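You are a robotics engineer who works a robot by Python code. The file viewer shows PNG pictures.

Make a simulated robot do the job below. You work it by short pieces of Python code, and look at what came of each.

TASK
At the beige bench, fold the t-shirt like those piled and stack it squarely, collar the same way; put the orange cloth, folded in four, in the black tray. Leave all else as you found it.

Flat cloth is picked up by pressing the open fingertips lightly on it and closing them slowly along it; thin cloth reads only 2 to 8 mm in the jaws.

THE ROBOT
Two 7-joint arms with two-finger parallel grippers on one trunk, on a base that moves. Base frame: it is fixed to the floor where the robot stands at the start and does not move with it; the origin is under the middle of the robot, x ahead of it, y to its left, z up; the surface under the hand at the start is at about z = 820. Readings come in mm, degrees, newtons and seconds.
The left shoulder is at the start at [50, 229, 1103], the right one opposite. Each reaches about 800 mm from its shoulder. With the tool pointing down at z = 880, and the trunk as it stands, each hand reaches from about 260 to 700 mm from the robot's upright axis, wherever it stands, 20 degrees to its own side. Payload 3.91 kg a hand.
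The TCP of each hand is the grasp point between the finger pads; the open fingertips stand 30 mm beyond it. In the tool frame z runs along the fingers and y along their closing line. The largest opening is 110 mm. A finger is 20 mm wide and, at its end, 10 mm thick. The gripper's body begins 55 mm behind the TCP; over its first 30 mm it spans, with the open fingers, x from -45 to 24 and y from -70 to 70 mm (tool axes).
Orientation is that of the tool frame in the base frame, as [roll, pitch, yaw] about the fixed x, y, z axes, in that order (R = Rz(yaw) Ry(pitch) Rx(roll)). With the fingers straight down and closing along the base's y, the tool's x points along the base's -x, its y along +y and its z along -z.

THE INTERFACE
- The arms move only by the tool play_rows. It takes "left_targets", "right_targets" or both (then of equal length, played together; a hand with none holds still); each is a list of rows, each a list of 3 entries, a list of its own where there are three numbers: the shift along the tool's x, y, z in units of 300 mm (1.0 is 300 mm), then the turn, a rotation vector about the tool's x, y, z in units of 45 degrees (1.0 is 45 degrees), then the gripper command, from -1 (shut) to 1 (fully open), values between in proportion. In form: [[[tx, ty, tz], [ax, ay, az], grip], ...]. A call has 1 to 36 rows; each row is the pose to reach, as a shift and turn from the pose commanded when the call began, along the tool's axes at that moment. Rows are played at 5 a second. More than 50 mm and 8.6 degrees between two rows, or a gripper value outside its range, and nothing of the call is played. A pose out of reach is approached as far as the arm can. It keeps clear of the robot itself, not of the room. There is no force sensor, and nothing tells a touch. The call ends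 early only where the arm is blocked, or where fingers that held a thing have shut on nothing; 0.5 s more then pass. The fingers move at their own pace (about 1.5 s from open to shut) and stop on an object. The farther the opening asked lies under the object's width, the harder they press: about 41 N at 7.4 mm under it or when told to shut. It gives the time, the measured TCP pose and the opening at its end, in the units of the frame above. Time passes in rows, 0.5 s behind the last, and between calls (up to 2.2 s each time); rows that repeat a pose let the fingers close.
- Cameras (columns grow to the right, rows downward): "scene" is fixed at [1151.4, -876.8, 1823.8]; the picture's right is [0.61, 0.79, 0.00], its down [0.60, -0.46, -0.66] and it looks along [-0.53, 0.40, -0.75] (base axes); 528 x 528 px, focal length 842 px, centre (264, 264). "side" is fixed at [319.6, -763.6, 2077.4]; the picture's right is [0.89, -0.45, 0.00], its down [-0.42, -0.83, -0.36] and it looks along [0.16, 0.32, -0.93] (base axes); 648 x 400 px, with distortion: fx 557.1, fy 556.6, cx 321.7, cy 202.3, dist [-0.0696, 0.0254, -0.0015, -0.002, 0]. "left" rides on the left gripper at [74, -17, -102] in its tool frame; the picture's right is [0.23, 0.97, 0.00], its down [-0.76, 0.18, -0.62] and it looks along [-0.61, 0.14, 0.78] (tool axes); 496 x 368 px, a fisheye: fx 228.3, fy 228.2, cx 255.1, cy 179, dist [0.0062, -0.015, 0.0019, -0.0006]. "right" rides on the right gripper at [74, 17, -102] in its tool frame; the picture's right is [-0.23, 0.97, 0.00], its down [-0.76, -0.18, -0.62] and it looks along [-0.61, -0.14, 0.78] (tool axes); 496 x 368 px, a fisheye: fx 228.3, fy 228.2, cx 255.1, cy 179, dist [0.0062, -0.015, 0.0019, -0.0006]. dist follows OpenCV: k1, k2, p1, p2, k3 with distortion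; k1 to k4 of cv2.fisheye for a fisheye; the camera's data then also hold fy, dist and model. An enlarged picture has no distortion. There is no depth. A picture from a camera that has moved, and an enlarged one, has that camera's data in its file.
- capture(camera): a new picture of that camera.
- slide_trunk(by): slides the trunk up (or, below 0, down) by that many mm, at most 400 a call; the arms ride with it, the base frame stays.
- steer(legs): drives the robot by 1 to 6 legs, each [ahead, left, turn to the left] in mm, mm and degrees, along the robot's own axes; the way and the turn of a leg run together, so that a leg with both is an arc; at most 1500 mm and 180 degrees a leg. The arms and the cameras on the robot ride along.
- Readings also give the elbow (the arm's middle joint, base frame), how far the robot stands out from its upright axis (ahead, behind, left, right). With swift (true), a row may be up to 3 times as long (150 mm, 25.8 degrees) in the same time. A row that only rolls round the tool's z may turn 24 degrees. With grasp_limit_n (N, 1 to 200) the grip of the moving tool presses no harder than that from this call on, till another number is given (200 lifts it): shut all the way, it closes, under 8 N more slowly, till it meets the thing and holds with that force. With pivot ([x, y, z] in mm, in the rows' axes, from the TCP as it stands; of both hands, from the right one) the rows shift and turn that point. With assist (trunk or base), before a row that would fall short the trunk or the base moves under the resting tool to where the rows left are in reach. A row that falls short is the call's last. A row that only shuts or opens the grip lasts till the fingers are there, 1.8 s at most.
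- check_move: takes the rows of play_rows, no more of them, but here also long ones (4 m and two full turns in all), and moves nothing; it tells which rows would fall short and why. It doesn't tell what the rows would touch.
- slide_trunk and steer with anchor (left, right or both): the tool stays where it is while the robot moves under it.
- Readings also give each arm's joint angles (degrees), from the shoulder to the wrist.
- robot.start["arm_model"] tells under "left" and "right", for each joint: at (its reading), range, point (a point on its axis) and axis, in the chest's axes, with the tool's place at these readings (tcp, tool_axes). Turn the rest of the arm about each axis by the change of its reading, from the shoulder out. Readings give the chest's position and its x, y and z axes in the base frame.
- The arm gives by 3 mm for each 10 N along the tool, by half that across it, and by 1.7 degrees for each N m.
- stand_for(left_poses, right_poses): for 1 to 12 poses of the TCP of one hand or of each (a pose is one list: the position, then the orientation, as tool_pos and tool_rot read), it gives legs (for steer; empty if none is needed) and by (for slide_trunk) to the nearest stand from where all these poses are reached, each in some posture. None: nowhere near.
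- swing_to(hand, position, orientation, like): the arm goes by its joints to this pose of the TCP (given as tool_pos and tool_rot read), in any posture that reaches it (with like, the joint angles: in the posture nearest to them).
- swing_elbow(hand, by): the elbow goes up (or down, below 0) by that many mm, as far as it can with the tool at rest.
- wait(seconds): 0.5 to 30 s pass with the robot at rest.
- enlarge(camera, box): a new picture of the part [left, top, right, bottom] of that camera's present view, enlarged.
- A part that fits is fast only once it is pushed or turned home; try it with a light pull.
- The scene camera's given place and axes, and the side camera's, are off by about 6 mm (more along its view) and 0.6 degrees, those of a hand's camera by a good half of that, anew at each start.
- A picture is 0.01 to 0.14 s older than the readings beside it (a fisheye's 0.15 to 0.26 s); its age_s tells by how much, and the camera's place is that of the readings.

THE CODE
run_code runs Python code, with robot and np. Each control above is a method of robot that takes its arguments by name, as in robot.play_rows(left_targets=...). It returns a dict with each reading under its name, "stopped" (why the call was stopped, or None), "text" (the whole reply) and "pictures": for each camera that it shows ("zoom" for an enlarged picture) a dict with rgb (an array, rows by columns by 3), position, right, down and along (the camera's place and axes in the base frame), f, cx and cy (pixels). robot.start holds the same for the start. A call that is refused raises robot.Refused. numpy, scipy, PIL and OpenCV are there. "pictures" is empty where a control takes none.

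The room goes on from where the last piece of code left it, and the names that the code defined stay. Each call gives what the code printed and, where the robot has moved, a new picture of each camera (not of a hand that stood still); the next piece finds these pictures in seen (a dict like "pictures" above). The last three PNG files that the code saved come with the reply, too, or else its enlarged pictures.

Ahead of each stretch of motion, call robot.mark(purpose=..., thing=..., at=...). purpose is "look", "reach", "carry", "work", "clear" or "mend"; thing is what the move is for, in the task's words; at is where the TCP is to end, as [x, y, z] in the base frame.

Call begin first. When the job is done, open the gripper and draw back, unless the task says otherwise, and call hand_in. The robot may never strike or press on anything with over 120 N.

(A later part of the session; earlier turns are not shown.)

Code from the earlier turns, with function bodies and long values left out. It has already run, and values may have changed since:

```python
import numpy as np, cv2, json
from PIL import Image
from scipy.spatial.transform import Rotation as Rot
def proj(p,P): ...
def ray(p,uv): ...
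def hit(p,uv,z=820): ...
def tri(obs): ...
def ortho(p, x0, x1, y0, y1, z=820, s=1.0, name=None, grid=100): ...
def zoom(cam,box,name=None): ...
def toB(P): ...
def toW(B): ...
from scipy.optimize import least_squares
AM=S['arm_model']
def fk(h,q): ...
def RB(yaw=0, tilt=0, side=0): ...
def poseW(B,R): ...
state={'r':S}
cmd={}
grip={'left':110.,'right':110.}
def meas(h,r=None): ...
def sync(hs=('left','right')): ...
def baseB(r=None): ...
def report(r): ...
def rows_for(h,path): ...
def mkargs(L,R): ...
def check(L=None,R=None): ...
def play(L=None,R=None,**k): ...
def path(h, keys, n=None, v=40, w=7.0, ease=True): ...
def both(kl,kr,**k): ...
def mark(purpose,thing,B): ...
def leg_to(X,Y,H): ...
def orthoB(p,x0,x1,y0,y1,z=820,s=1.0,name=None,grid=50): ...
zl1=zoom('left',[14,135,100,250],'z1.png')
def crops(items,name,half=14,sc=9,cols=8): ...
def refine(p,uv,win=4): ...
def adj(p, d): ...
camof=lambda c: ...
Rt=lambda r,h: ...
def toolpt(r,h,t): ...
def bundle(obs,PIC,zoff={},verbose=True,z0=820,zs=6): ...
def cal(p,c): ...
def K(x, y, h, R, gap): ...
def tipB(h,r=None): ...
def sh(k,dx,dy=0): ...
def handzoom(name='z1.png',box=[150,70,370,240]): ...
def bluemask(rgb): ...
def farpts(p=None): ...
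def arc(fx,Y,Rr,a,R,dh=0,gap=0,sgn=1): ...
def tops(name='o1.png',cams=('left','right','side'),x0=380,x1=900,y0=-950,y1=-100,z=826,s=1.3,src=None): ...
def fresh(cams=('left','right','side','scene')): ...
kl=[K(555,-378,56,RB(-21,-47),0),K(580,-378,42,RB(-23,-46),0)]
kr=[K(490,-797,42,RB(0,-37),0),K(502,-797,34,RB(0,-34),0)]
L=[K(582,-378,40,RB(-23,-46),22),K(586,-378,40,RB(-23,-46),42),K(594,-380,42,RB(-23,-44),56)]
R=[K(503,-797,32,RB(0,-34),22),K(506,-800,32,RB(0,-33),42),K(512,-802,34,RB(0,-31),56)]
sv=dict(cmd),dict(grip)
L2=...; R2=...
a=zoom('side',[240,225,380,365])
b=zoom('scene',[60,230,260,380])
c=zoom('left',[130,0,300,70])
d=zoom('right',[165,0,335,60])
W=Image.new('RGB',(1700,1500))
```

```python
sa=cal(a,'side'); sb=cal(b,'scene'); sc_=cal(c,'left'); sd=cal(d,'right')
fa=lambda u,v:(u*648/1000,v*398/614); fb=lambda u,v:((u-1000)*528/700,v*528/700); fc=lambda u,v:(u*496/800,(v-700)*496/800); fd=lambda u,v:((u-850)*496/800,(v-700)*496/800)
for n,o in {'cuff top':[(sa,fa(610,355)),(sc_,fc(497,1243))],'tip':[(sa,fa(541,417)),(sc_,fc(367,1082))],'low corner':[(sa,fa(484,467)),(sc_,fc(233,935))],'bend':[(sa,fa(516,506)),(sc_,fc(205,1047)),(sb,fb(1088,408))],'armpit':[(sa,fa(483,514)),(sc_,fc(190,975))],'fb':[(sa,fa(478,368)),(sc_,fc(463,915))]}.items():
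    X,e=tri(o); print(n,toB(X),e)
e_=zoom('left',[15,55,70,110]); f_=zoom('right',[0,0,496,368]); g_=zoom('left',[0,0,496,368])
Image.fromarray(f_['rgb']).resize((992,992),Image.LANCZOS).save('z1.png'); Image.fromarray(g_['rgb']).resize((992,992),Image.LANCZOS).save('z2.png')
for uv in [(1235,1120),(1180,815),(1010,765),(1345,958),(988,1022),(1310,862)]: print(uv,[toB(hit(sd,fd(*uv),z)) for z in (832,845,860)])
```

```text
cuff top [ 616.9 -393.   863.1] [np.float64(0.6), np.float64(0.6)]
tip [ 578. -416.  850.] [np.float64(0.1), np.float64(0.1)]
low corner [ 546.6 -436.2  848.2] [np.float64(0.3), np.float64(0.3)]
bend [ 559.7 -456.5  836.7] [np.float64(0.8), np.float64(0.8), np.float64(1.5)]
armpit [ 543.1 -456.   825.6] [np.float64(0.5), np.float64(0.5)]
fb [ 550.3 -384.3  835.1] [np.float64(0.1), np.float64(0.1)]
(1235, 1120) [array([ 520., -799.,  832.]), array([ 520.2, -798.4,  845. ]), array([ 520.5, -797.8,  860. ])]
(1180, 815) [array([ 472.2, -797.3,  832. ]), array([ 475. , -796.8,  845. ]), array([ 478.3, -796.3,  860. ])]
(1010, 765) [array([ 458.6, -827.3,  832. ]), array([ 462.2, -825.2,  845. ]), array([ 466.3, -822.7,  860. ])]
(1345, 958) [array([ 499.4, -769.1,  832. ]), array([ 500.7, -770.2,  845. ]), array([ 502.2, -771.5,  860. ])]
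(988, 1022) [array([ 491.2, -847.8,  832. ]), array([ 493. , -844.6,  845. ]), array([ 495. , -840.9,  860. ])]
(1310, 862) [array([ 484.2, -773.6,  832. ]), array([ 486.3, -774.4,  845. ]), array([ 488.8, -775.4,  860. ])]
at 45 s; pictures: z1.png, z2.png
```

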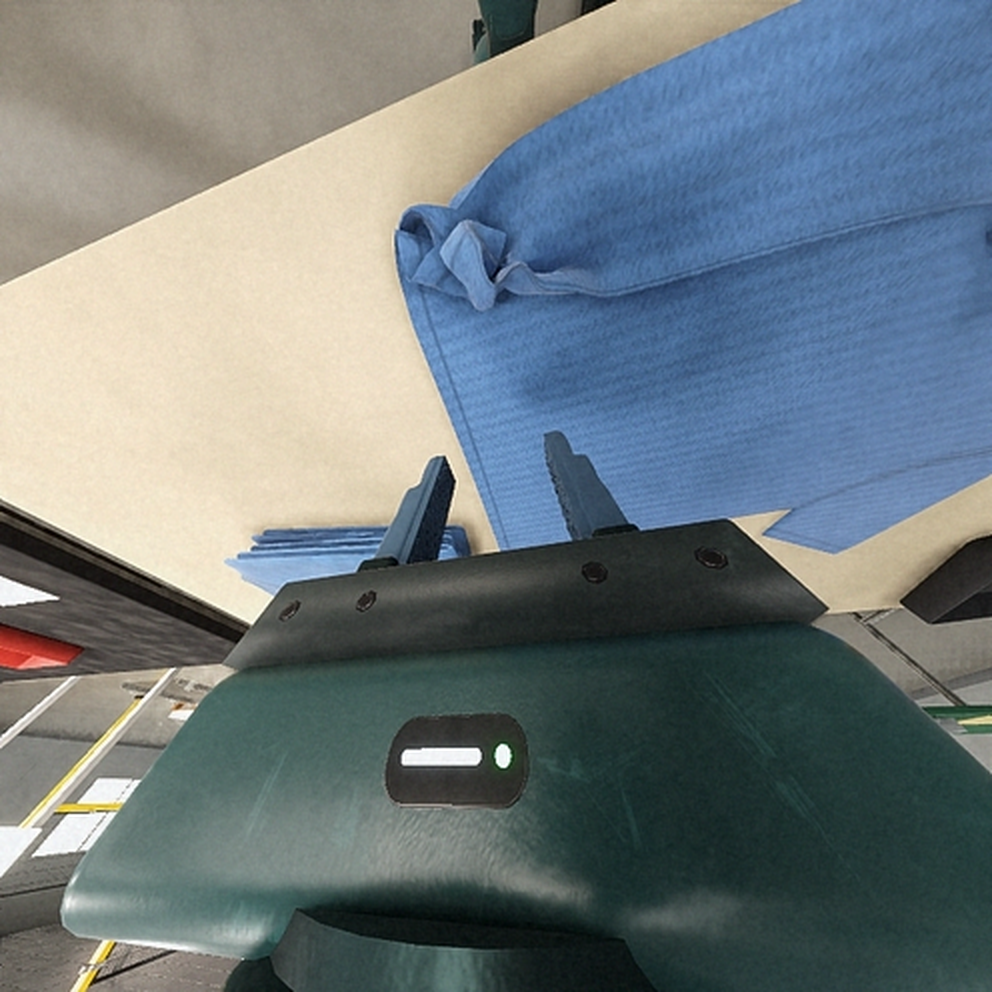

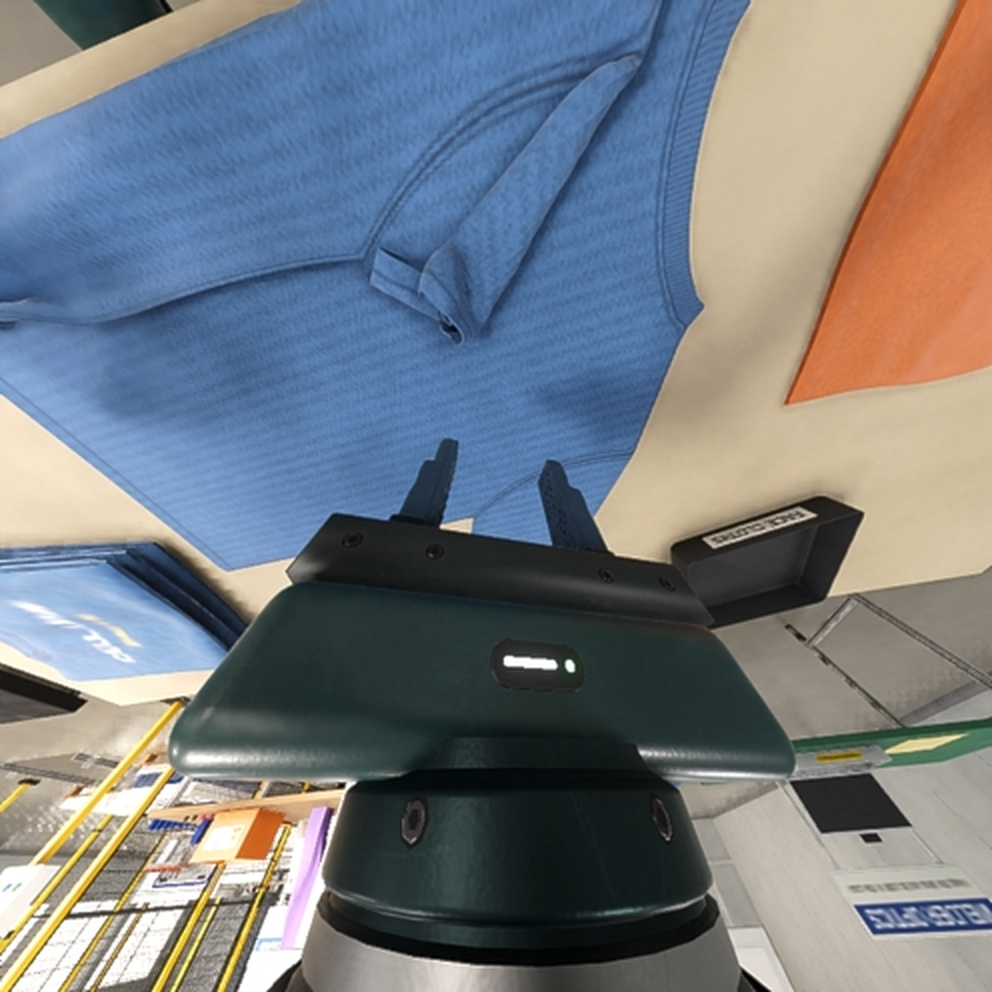

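```python
def seq(stages,**k):
    # stages: list of (left keys, right keys, options); rows of all, one after another
    sv=dict(cmd),dict(grip); L=[];R=[]
    for kl,kr,o in stages:
        o={**k,**o}
        if kl is not None and kr is not None: a,b=both(kl,kr,**o)
        elif kl is not None: a=path('left',kl,**o); b=[(cmd['right'][0],cmd['right'][1],grip['right'])]*len(a)
        else: b=path('right',kr,**o); a=[(cmd['left'][0],cmd['left'][1],grip['left'])]*len(b)
        L+=a;R+=b; cmd['left']=a[-1][:2]; cmd['right']=b[-1][:2]; grip.update(left=a[-1][2],right=b[-1][2])
    cmd.update(sv[0]); grip.update(sv[1]); return L,R
Rl=RB(0,-12); Rr=RB(-45,-10)
L,R=seq([([K(560,-390,85,RB(-5,-12),20),K(522,-394,40,Rl,14),K(516,-394,11,Rl,14)],[K(505,-765,90,RB(-30,-8),25),K(476,-744,48,Rr,16),K(474,-742,20,Rr,16)],dict(v=34,w=6.5)),
 ([K(560,-388,10,Rl,26),K(620,-378,10,Rl,58),K(690,-366,10,Rl,80)],[K(502,-782,17,Rr,20),K(545,-828,16,Rr,30),K(590,-872,16,Rr,40)],dict(v=18,w=5)),
 ([K(712,-366,45,RB(-8,-6),70),K(720,-366,120,RB(-20,0),56)],[K(604,-878,50,RB(-35,-4),48),K(605,-860,130,RB(-12,5),56)],dict(v=34,w=6.5))])
print(len(L)); c=check(L,R)
if 'every row' in c['text']:
    mark('mend','t-shirt',K(690,-366,10,Rl,80)[0])
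    r=play(L,R)
    a=zoom('side',[240,225,400,385]); f_=zoom('right',[0,0,496,368])
    Image.fromarray(a['rgb']).resize((1296,796),Image.LANCZOS).save('z1.png'); Image.fromarray(f_['rgb']).resize((992,992),Image.LANCZOS).save('z2.png')
```

```text
30
every row is in reach
t 51.5 stopped None base [ 157.4 -577.1    0. ] chest z 1103.7
  left [ 720.2 -365.9  969.4] err [0.2 0.1 0.4] [ 0. -0. -0.] gap 55.1 q [ 108.   32. -110.   72.  -73.   85. -163.] elbow [ 469. -202. 1179.]
  right [ 601.6 -859.2  980.1] err [-0.8  0.3  0.4] [-0.1  0.1  0.2] gap 55.1 q [-43. 130.  41. 109. 110. -71.  56.] elbow [  359. -1038.  1247.]
at 52 s; pictures: scene, right, left, side, z1.png, z2.png
```

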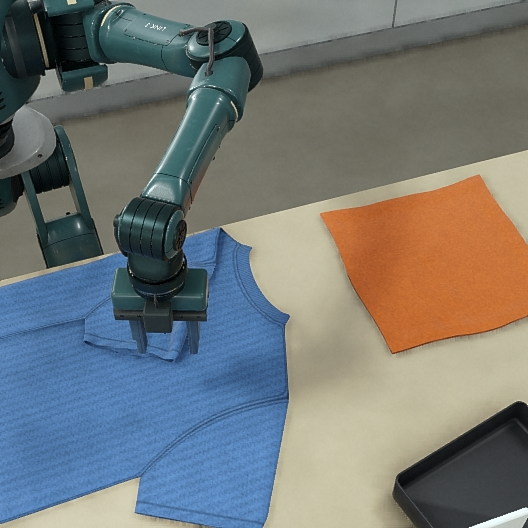

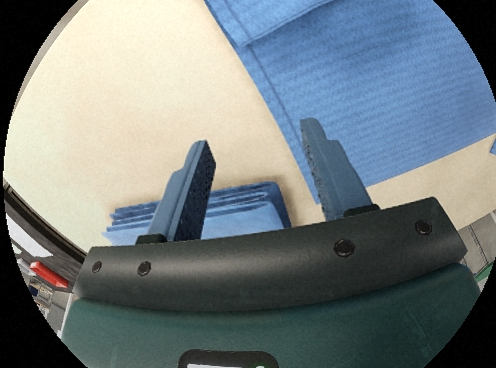

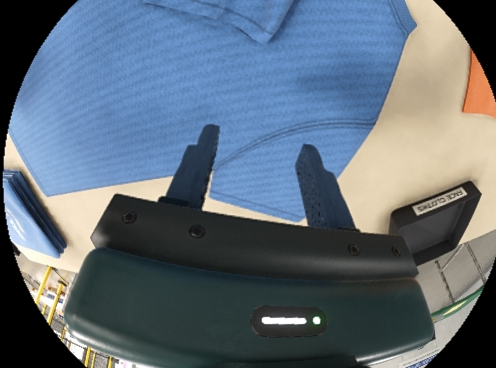

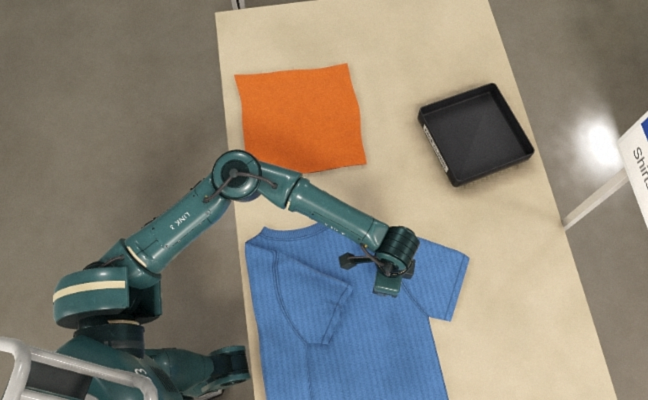

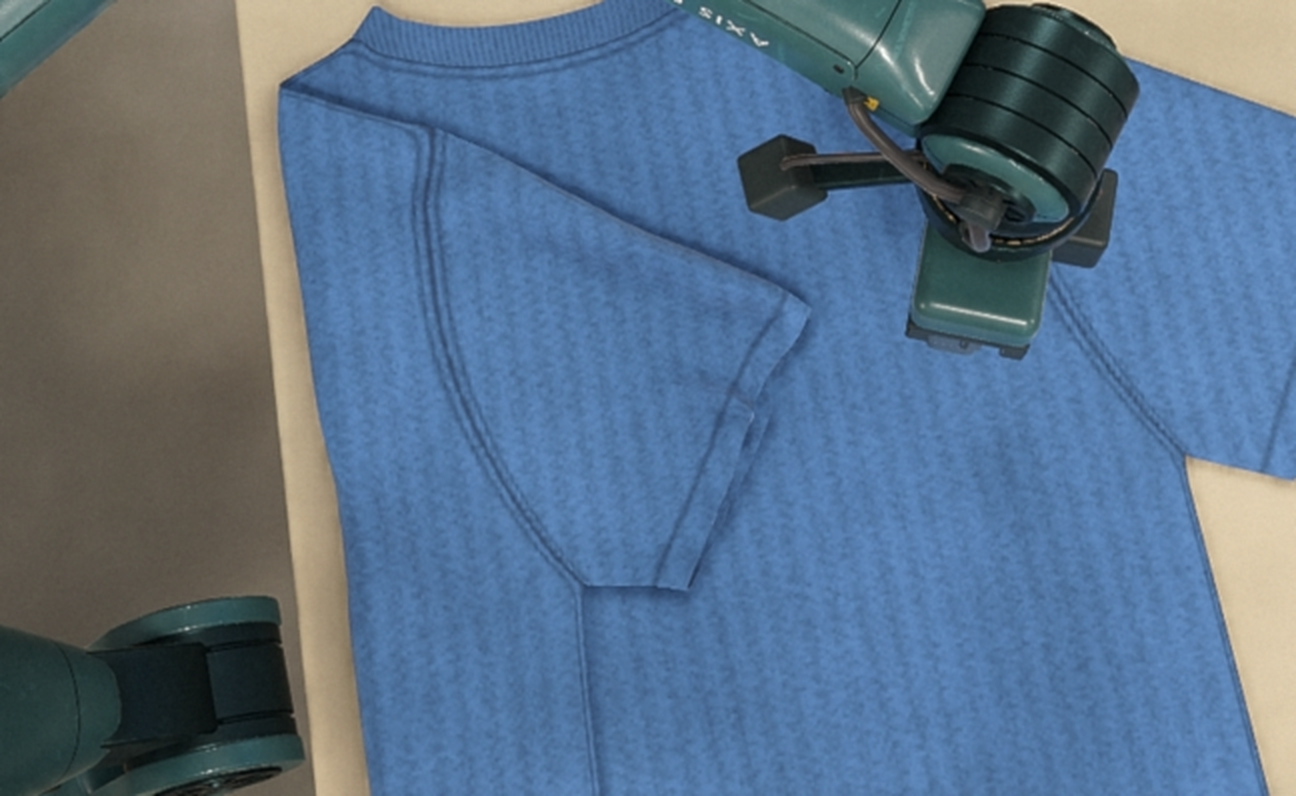

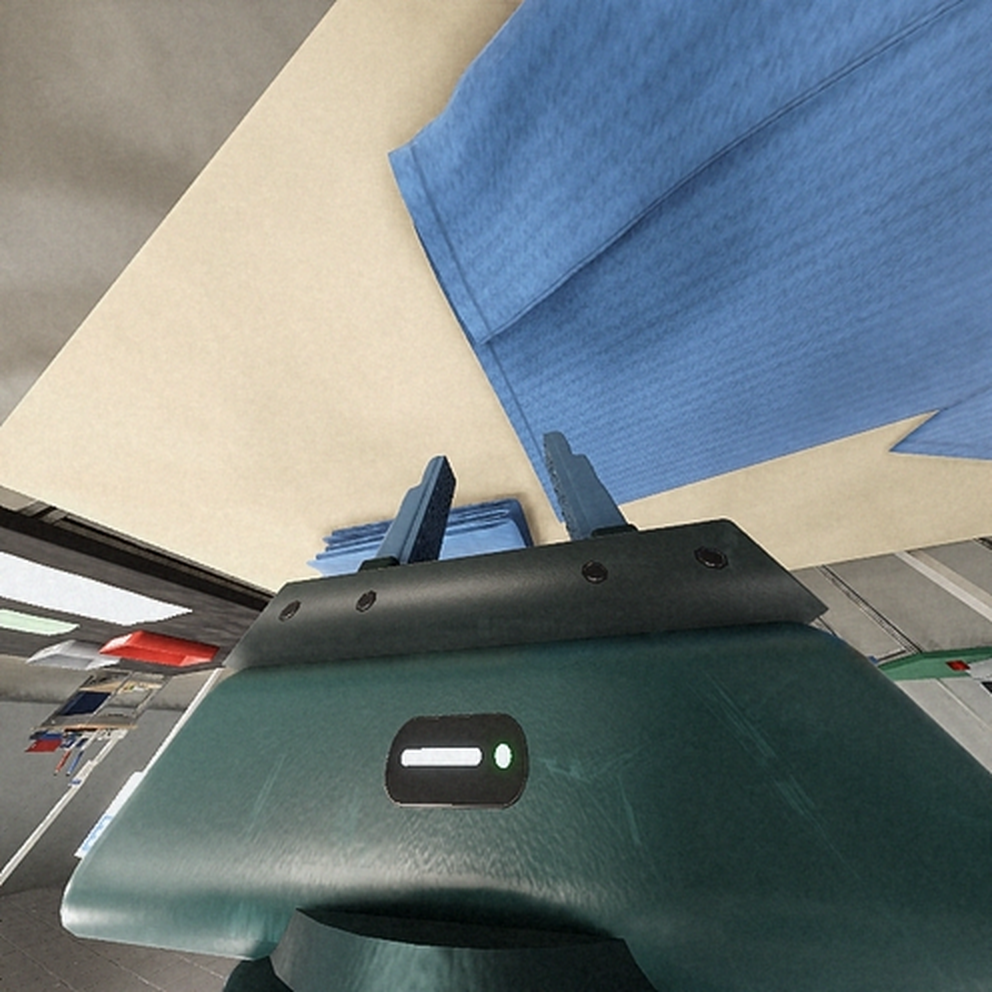

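```python
P5=fresh(); P5['rw']=f_; P5['lw']=zoom('left',[0,0,496,368])
ims=[orthoB(cal(P5[k],c),400,1000,-1000,-100,z=823,s=1.05) for k,c in(('side','side'),('scene','scene'),('lw','left'),('rw','right'))]
W=Image.new('RGB',(ims[0].width*2,ims[0].height*2))
for i,m in enumerate(ims): W.paste(m,((i%2)*m.width,(i//2)*m.height))
W.save('o1.png')
```

```text
at 52 s; pictures: o1.png
```

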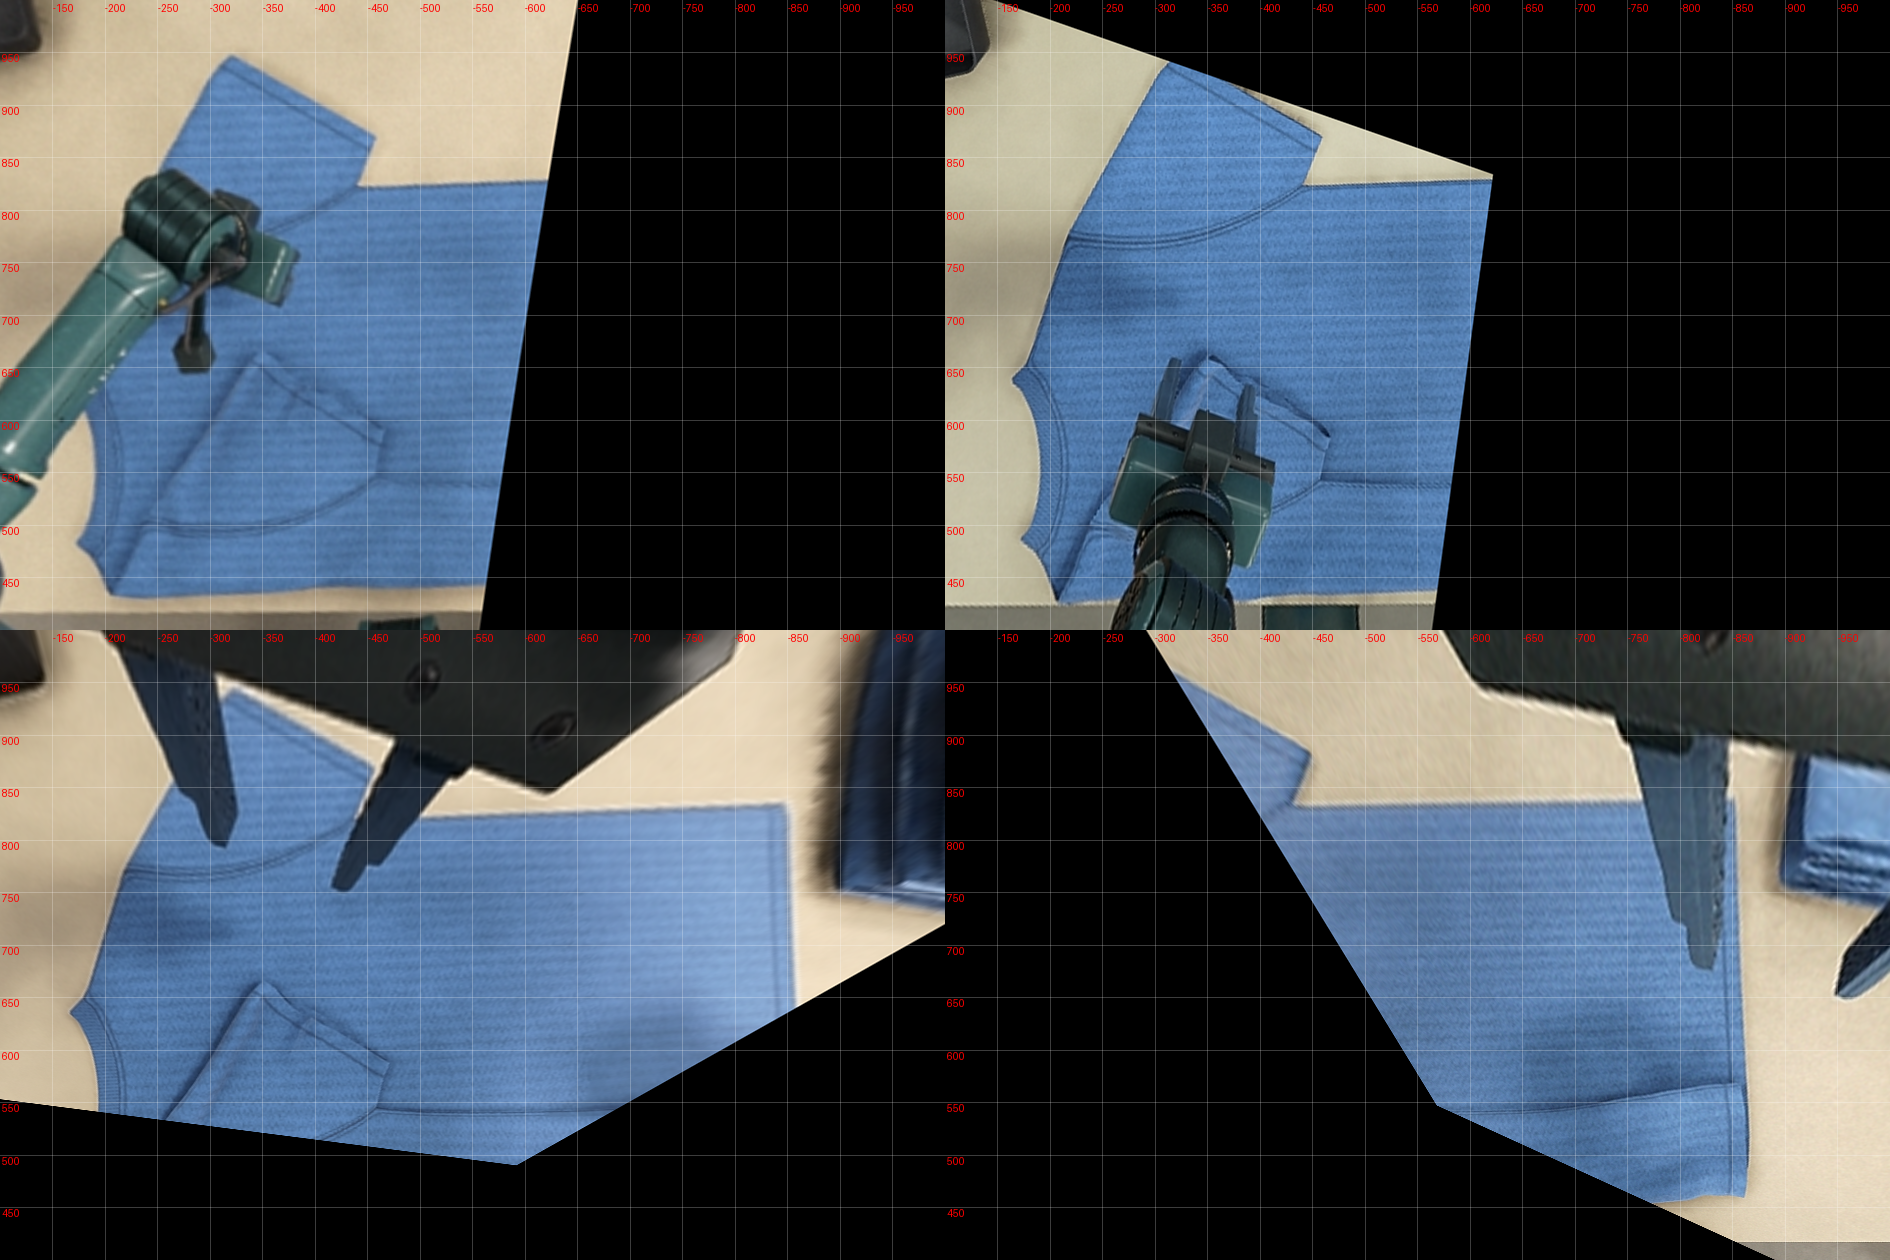

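```python
def ik(h,pB,RB_,base=None,cz=None,q0=None,margin=6,wq=0.02):
    b=baseB() if base is None else np.array(base,float); cz=cz or state['r']['chest position'][2]
    Rz=Rot.from_euler('z',b[2],degrees=True).as_matrix()
    p=Rz.T@(np.asarray(pB)-np.array([b[0],b[1],cz])); R=Rz.T@RB_
    rg=np.array(AM[h]['range']); lo=rg[:,0]+margin; hi=rg[:,1]-margin; lo[3]=rg[3,0]; hi[3]=rg[3,1]-1
    q0=np.clip(np.array(q0 if q0 is not None else state['r'][h+'_joint angles'],float),lo+.1,hi-.1)
    def res(q):
        a,B,_=fk(h,q); return np.r_[a-p,5*np.degrees(Rot.from_matrix(B@R.T).as_rotvec()),wq*(q-q0)]
    s=least_squares(res,q0,bounds=(lo,hi)); el=Rz@fk(h,s.x)[2][3]+np.array([b[0],b[1],cz])
    return s.x,np.linalg.norm(s.fun[:6]),el
gL=np.array([886,-361.]); gR=np.array([803,-820.])
RL=RB(61,0); RR=RB(-88,0)
st=[250,-577,0]
for k in [K(*gL,40,RL,46),K(*gL,0,RL,46)]:
    print('L',*ik('left',k[0],k[1],st))
qR=[100,25,100,70,80,-100,90]
for y in(-88,92):
  for k in [K(*gR,50,RB(y,0),46),K(*gR,0,RB(y,0),46),K(640,-820,20,RB(y,0),46)]:
    for q7 in (-90,90):
        qR[6]=q7; q,e,el=ik('right',k[0],k[1],st,q0=qR)
        if e<2: print('R',y,q,el)
```

```text
L [  95.6   16.8 -114.3   40.1  -68.9   79.8  -98.7] 0.007144813399364466 [ 601.3 -275.8 1124.9]
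L [  91.3   15.8 -114.5   38.   -69.8   76.5  -99.5] 0.007669706076691666 [ 603.3 -280.8 1102.5]
R 92 [  64.8   32.   -49.2   76.6   61.7 -109.   -59.9] [ 550.7 -957.4 1000.3]
R 92 [  54.7   27.1  -38.8   75.3   49.3 -109.   -65.3] [ 539.  -935.9  953.7]
R 92 [  44.7   51.1  -43.9  119.2   69.6 -109.   -38.5] [  454.7 -1038.6   967.9]
at 52 s; pictures: none, as the robot has not moved
```

```python
for y in(-88,0,92):
  for k in [K(*gR,50,RB(y,0),46),K(*gR,0,RB(y,0),46),K(640,-820,20,RB(y,0),46)]:
    for q7 in (-120,0,120):
        q,e,el=ik('right',k[0],k[1],st,q0=[100,25,-100,70,80,-90,q7])
        if e<2: print('R',y,q,el); break
```

```text
R -88 [ 93.3  38.9 -98.2  76.6  93.9 -84.7 125.3] [ 553.4 -985.3 1115.4]
R -88 [ 87.3  38.3 -97.7  75.3  90.3 -80.4 125.1] [ 555.1 -982.5 1089. ]
R -88 [  91.3   60.1 -100.4  119.2   86.   -81.6  147.3] [  471.6 -1064.9  1104. ]
R 0 [ 93.9  38.9 -99.2  76.6  94.5 -84.2  37.3] [ 553.4 -985.1 1117.8]
R 0 [ 87.4  38.3 -97.8  75.3  90.4 -80.3  37.1] [ 555.1 -982.6 1089.2]
R 0 [ 90.7  60.2 -99.7 119.2  85.9 -81.9  59.3] [  471.4 -1065.1  1102.5]
R 92 [ 92.5  39.  -96.9  76.6  93.1 -85.3 -54.6] [ 553.2 -985.7 1112.3]
R 92 [ 87.2  38.3 -97.6  75.3  90.3 -80.4 -54.9] [ 555.1 -982.6 1088.7]
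R 92 [  92.3   60.  -101.6  119.2   86.3  -81.1  -32.6] [  471.9 -1064.7  1106.6]
at 52 s; pictures: none, as the robot has not moved
```

```python
kp=K(800,-815,165,RB(-88,20),46)
q,e,el=ik('right',kp[0],kp[1],st,q0=[100,30,-100,70,90,-80,125]); print(q,e,el)
q0=np.array(state['r']['right_joint angles'])
for t in np.linspace(0,1,7):
    p,R_,_=fk('right',q0+(q-q0)*t); print(p+[250,-577,1103],R_[:,2])
mark('reach','t-shirt',K(*gR,0,RR,46)[0])
r=robot.steer(legs=[leg_to(250,-577,0)]); state['r']=r; sync(); report(r)
if not r['stopped']:
    pw=poseW(kp[0],kp[1])
    try:
        r=robot.swing_to(hand='right',position=pw[:3],orientation=pw[3:],like=[float(v) for v in q]); state['r']=r; sync(); report(r)
    except robot.Refused as ex: print('refused',ex)
```

```text
[ 109.2   28.1 -105.    74.5   92.7 -102.5  130.5] 0.002059890726022567 [ 568.6 -934.8 1191.8]
[ 696.  -855.8  979.1] [ 0.1 -0.  -1. ]
[  672.5 -1014.2  1002. ] [ 0.1 -0.  -1. ]
[  640.1 -1070.1   949.5] [ 0.1  0.2 -1. ]
[  660.9 -1021.4   884.6] [ 0.   0.4 -0.9]
[ 713.3 -920.2  870.9] [-0.1  0.4 -0.9]
[ 761.3 -834.8  915. ] [-0.1  0.1 -1. ]
[ 799.6 -804.7 1014.6] [ 0.  -0.3 -0.9]
t 52.9 stopped None base [ 250.5 -581.9   -0.3] chest z 1103.7
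  left [ 813.1 -366.3  969.1] err [0. 0. 0.] [0. 0. 0.] gap 55.1 q [ 108.   32. -110.   72.  -73.   85. -163.] elbow [ 562. -202. 1179.]
  right [ 694.8 -859.6  979.2] err [0. 0. 0.] [0. 0. 0.] gap 55.1 q [-43. 130.  41. 109. 110. -71.  56.] elbow [  452. -1038.  1247.]
t 58.9 stopped None base [ 251.  -581.9   -0.3] chest z 1104.6
  left [ 813.2 -366.2  969.4] err [0. 0. 0.] [0. 0. 0.] gap 55.1 q [ 108.   32. -110.   72.  -73.   85. -163.] elbow [ 562. -202. 1180.]
  right [ 799.8 -804.8 1015.1] err [0. 0. 0.] [0. 0. 0.] gap 55.1 q [ 107.   28. -101.   74.   90. -105.  130.] elbow [ 571. -936. 1183.]
at 59 s; pictures: scene, right, left, side
```

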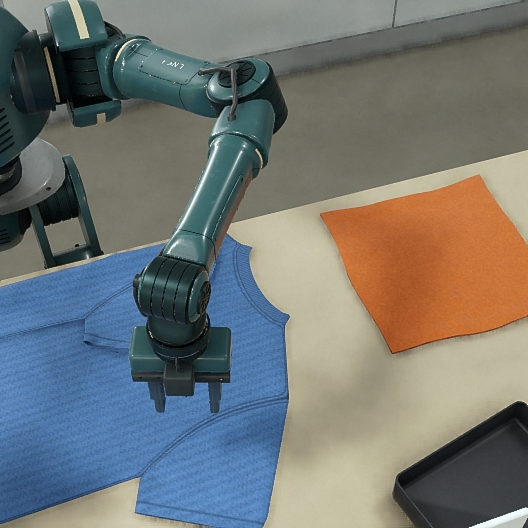

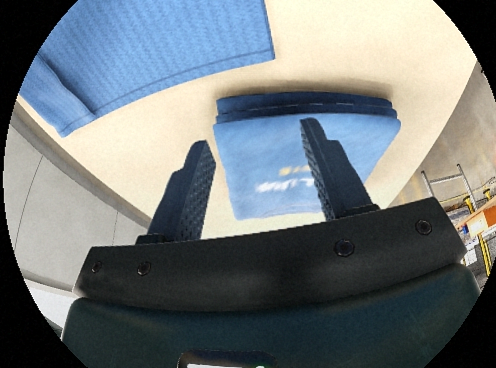

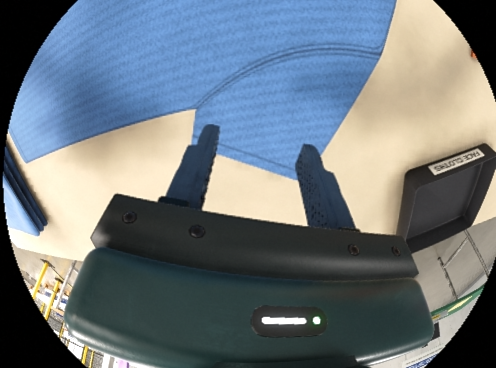

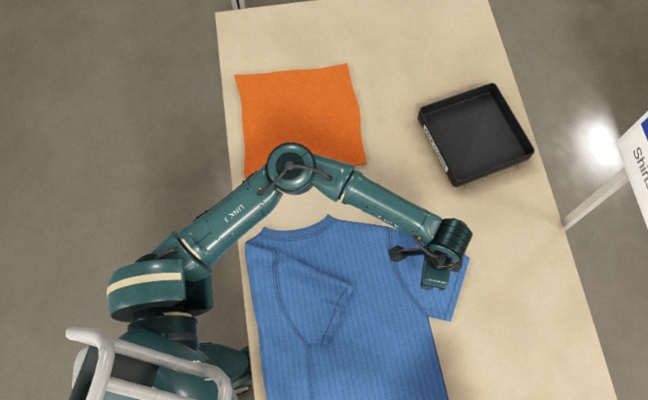

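```python
P6=fresh(); zq=zoom('right',[205,85,410,228]); P6['rz']=zq
Image.fromarray(zq['rgb']).resize((1240,1240),Image.LANCZOS).save('z1.png')
ims=[orthoB(cal(zq,'right'),650,1080,-1300,-850,z=878,s=2),orthoB(cal(zl1,'left'),650,1080,-1300,-850,z=878,s=2)]
W=Image.new('RGB',(1800,860)); W.paste(ims[0],(0,0)); W.paste(ims[1],(900,0)); W.save('o1.png')
print('hem corner',[toB(hit(cal(P6['right'],'right'),refine(P6['right'],(275,59)),z)) for z in (821,826)])
print('sleeve',[toB(hit(cal(P6['left'],'left'),refine(P6['left'],uv),821)) for uv in [(294,179),(196,109),(28,161)]])
```

```text
hem corner [array([ 830.4, -853.4,  821. ]), array([ 830.1, -850.7,  826. ])]
sleeve [array([ 941.4, -331.6,  821. ]), array([ 821.3, -439.5,  821. ]), array([ 834.3, -847.9,  821. ])]
at 59 s; pictures: z1.png, o1.png
```

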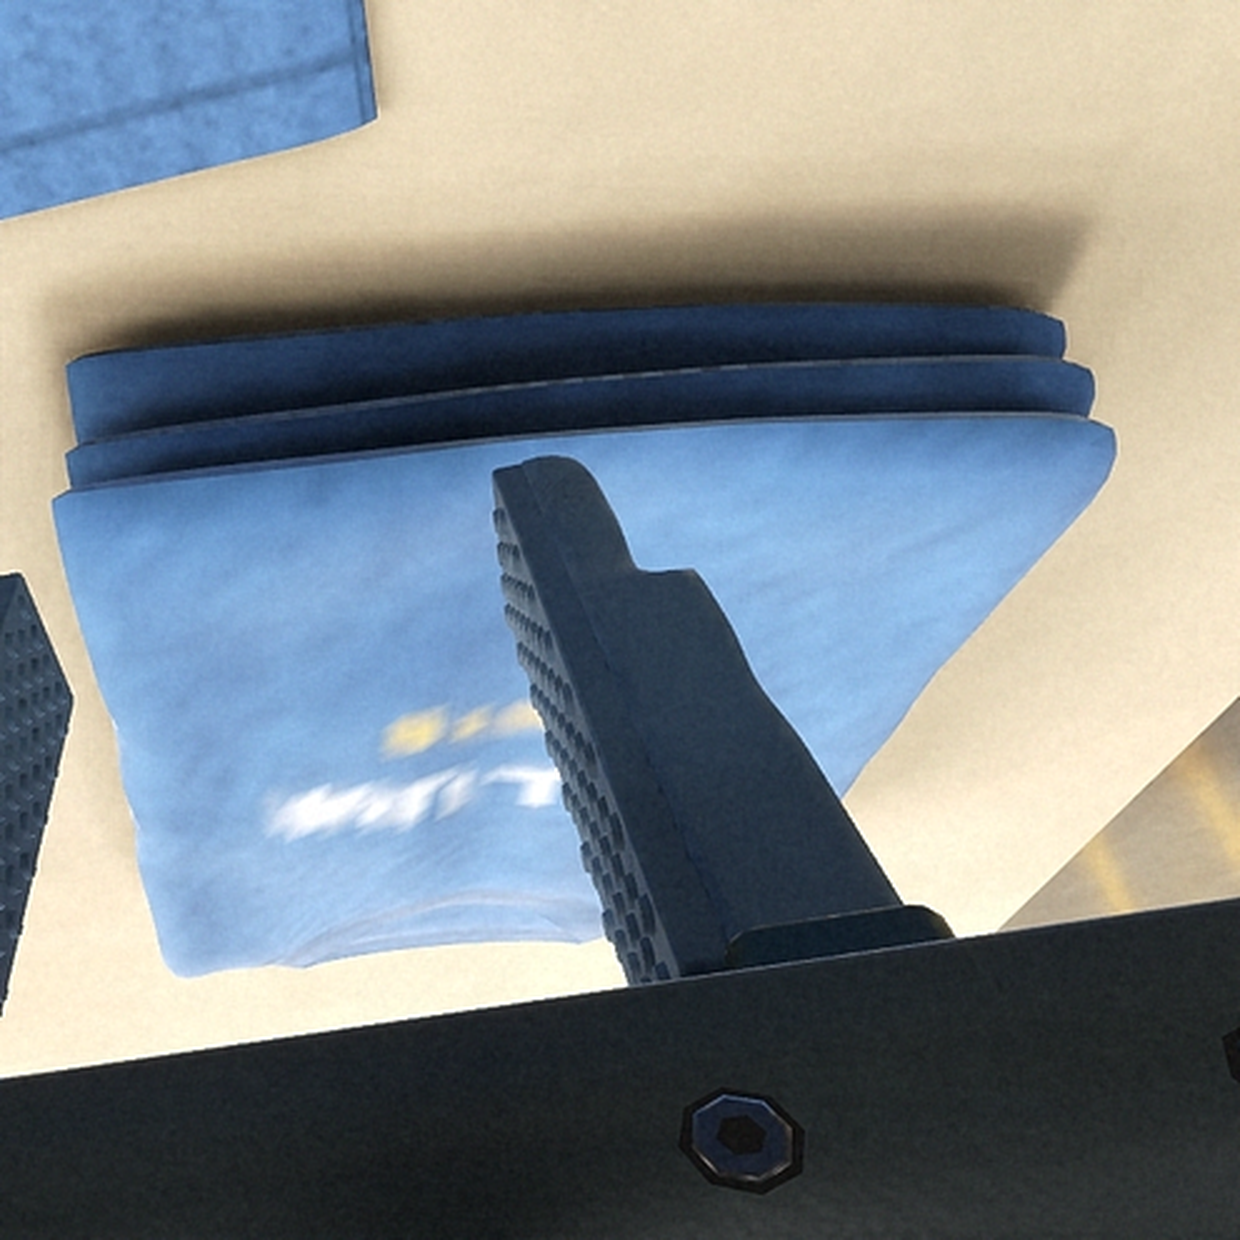

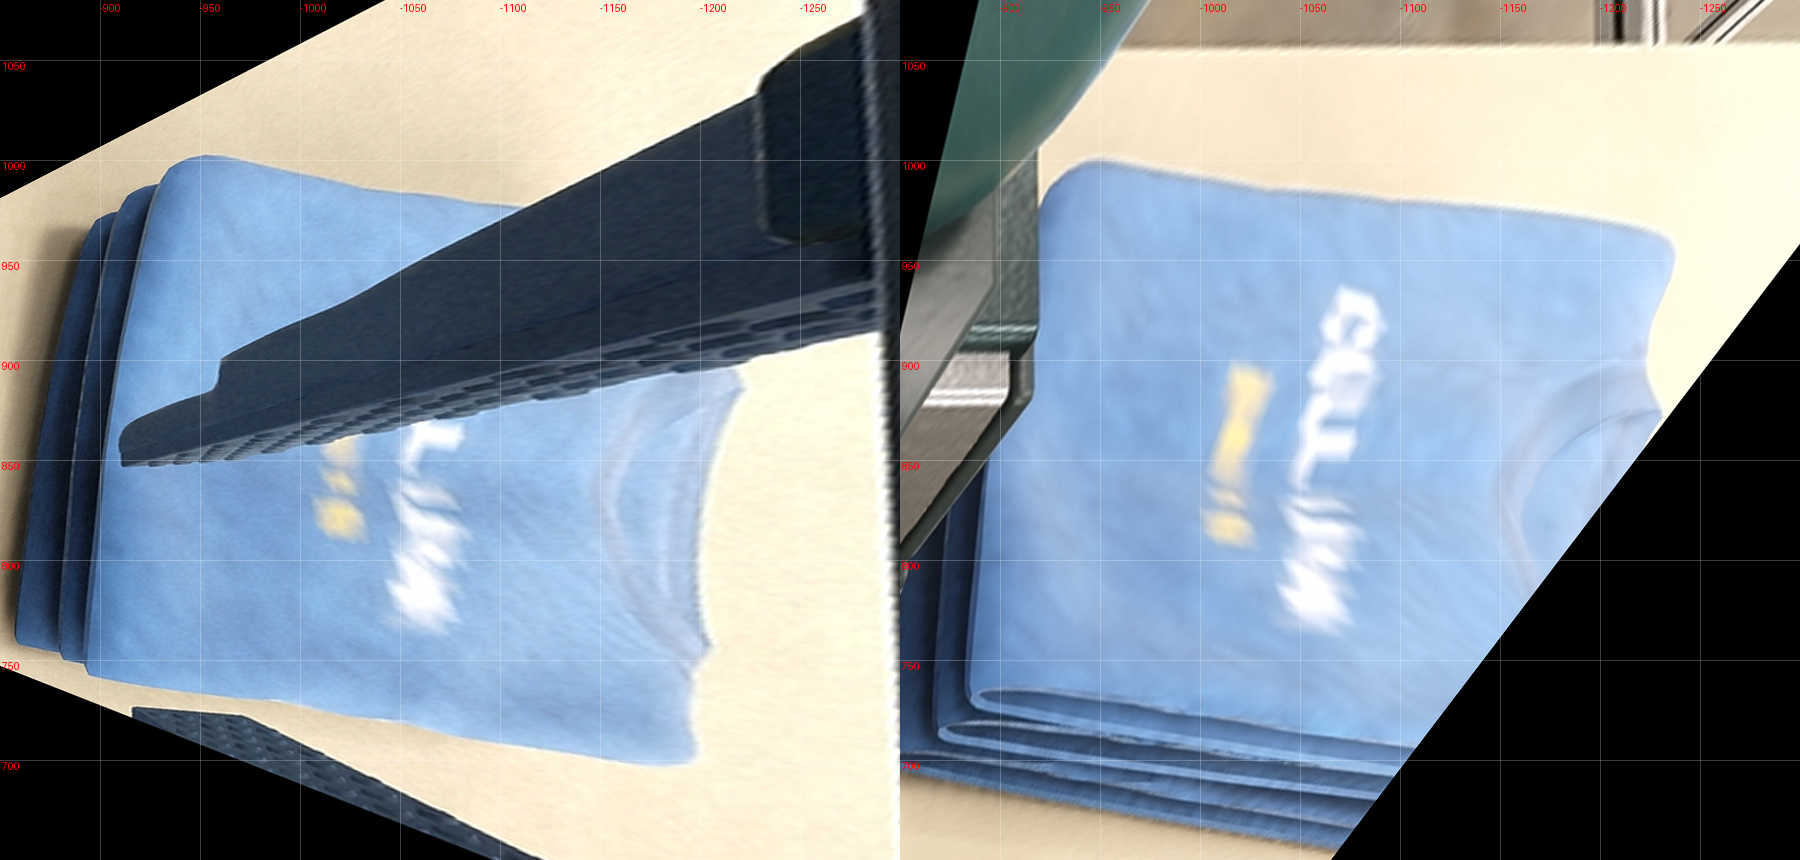

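```python
nL=np.array([-0.876,0.482]); gL=np.array([944,-322])+62*np.array([-0.482,-0.876])+36*nL; gR=np.array([796,-824.]); print(gL)
RL=RB(61,0); RR=RB(-88,0)
L,R=seq([([K(865,-361,75,RB(40,0),48),K(*gL,25,RL,46)],[K(797,-822,80,RB(-88,6),46),K(*gR,25,RR,46)],dict(v=30,w=7))])
L+=[K(*gL,h,RL,46) for h in (12,4,-1)]; R+=[K(*gR,h,RR,46) for h in (13,5,0)]
print(len(L)); c=check(L,R)
if 'every row' in c['text']:
    mark('reach','t-shirt',K(*gL,0,RL,46)[0])
    r=play(L,R); print(tipB('left'),tipB('right')); handzoom()
```

```text
[ 882.6 -359. ]
18
every row is in reach
t 62.9 stopped None base [ 250.9 -581.9   -0.3] chest z 1103.8
  left [ 881.5 -358.9  850.2] err [-1.1  0.1  2.2] [-0.2 -0.1  0. ] gap 46.1 q [  92.   18. -116.   41.  -69.   76.  -99.] elbow [ 602. -275. 1106.]
  right [ 796.3 -823.8  857.7] err [0.3 0.2 8.7] [ 0.1  0.  -0.1] gap 46.1 q [ 89.  39. -99.  77.  92. -80. 126.] elbow [ 552. -990. 1096.]
[ 881.5 -359.   820.2] [ 796.3 -823.8  827.7]
at 63 s; pictures: scene, right, left, side, z1.png
```

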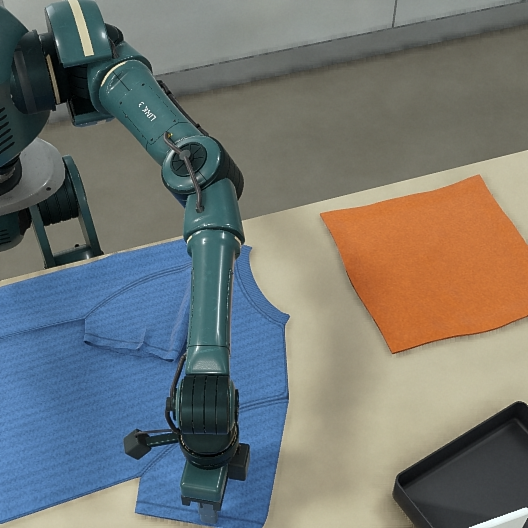

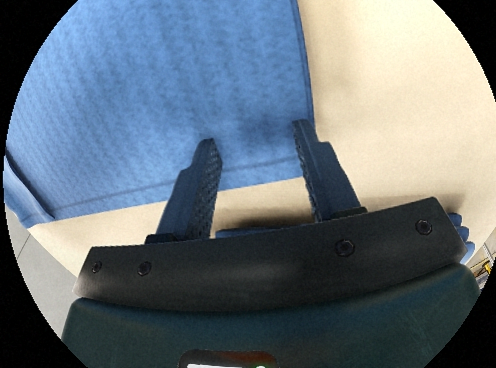

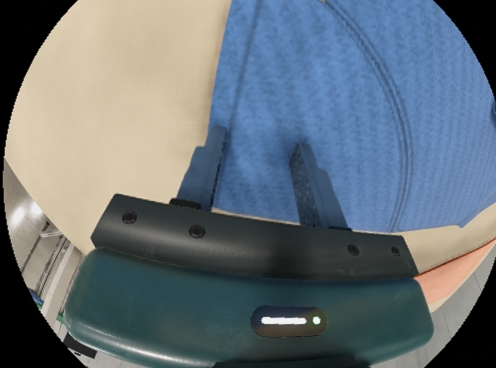

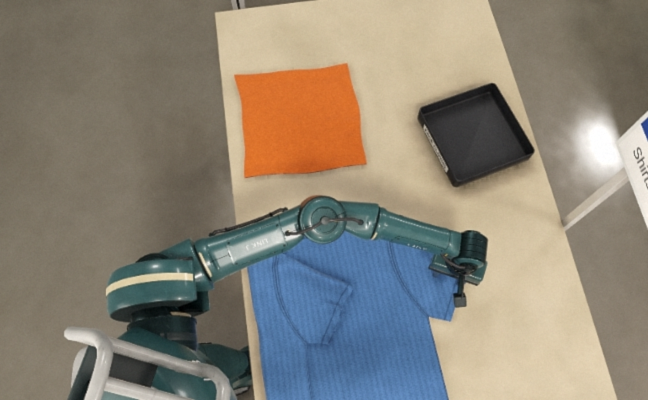

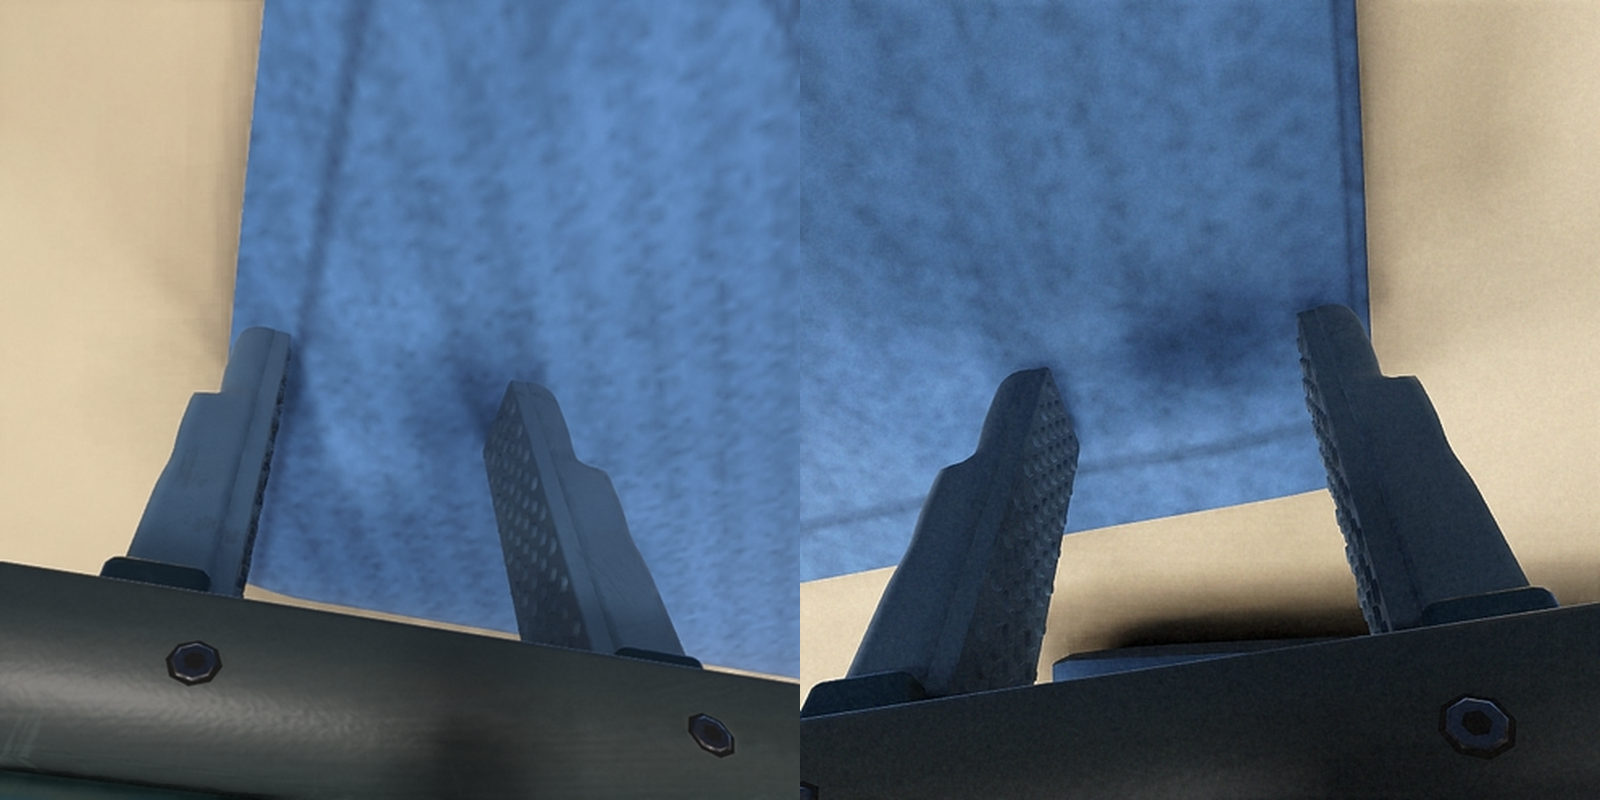

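```python
gaps=[40,33,26,19,12,5,0,0,0]
nR=np.array([-1,0.035])
L=[K(*(gL+nL*(46-g)*0.43),-2,RL,g) for g in gaps]; R=[K(*(gR+nR*(46-g)*0.43),5.5,RR,g) for g in gaps]
mark('work','t-shirt',L[-1][0])
r=play(L,R); print(tipB('left'),tipB('right')); handzoom()
```

```text
t 64.7 stopped None base [ 251.  -581.9   -0.3] chest z 1103.3
  left [ 865.3 -350.2  849.8] err [ 0.1 -0.8  2.8] [-0.1 -0.2  0.2] gap 4.9 q [  94.   23. -117.   50.  -70.   74.  -95.] elbow [ 593. -248. 1117.]
  right [ 777.2 -822.8  857.9] err [1.  0.5 3.4] [ 0.1 -0.5 -0. ] gap 5.1 q [ 89.  42. -99.  84.  90. -80. 129.] elbow [  540. -1004.  1096.]
[ 865.4 -350.3  819.8] [ 777.5 -822.7  827.9]
at 65 s; pictures: scene, right, left, side, z1.png
```

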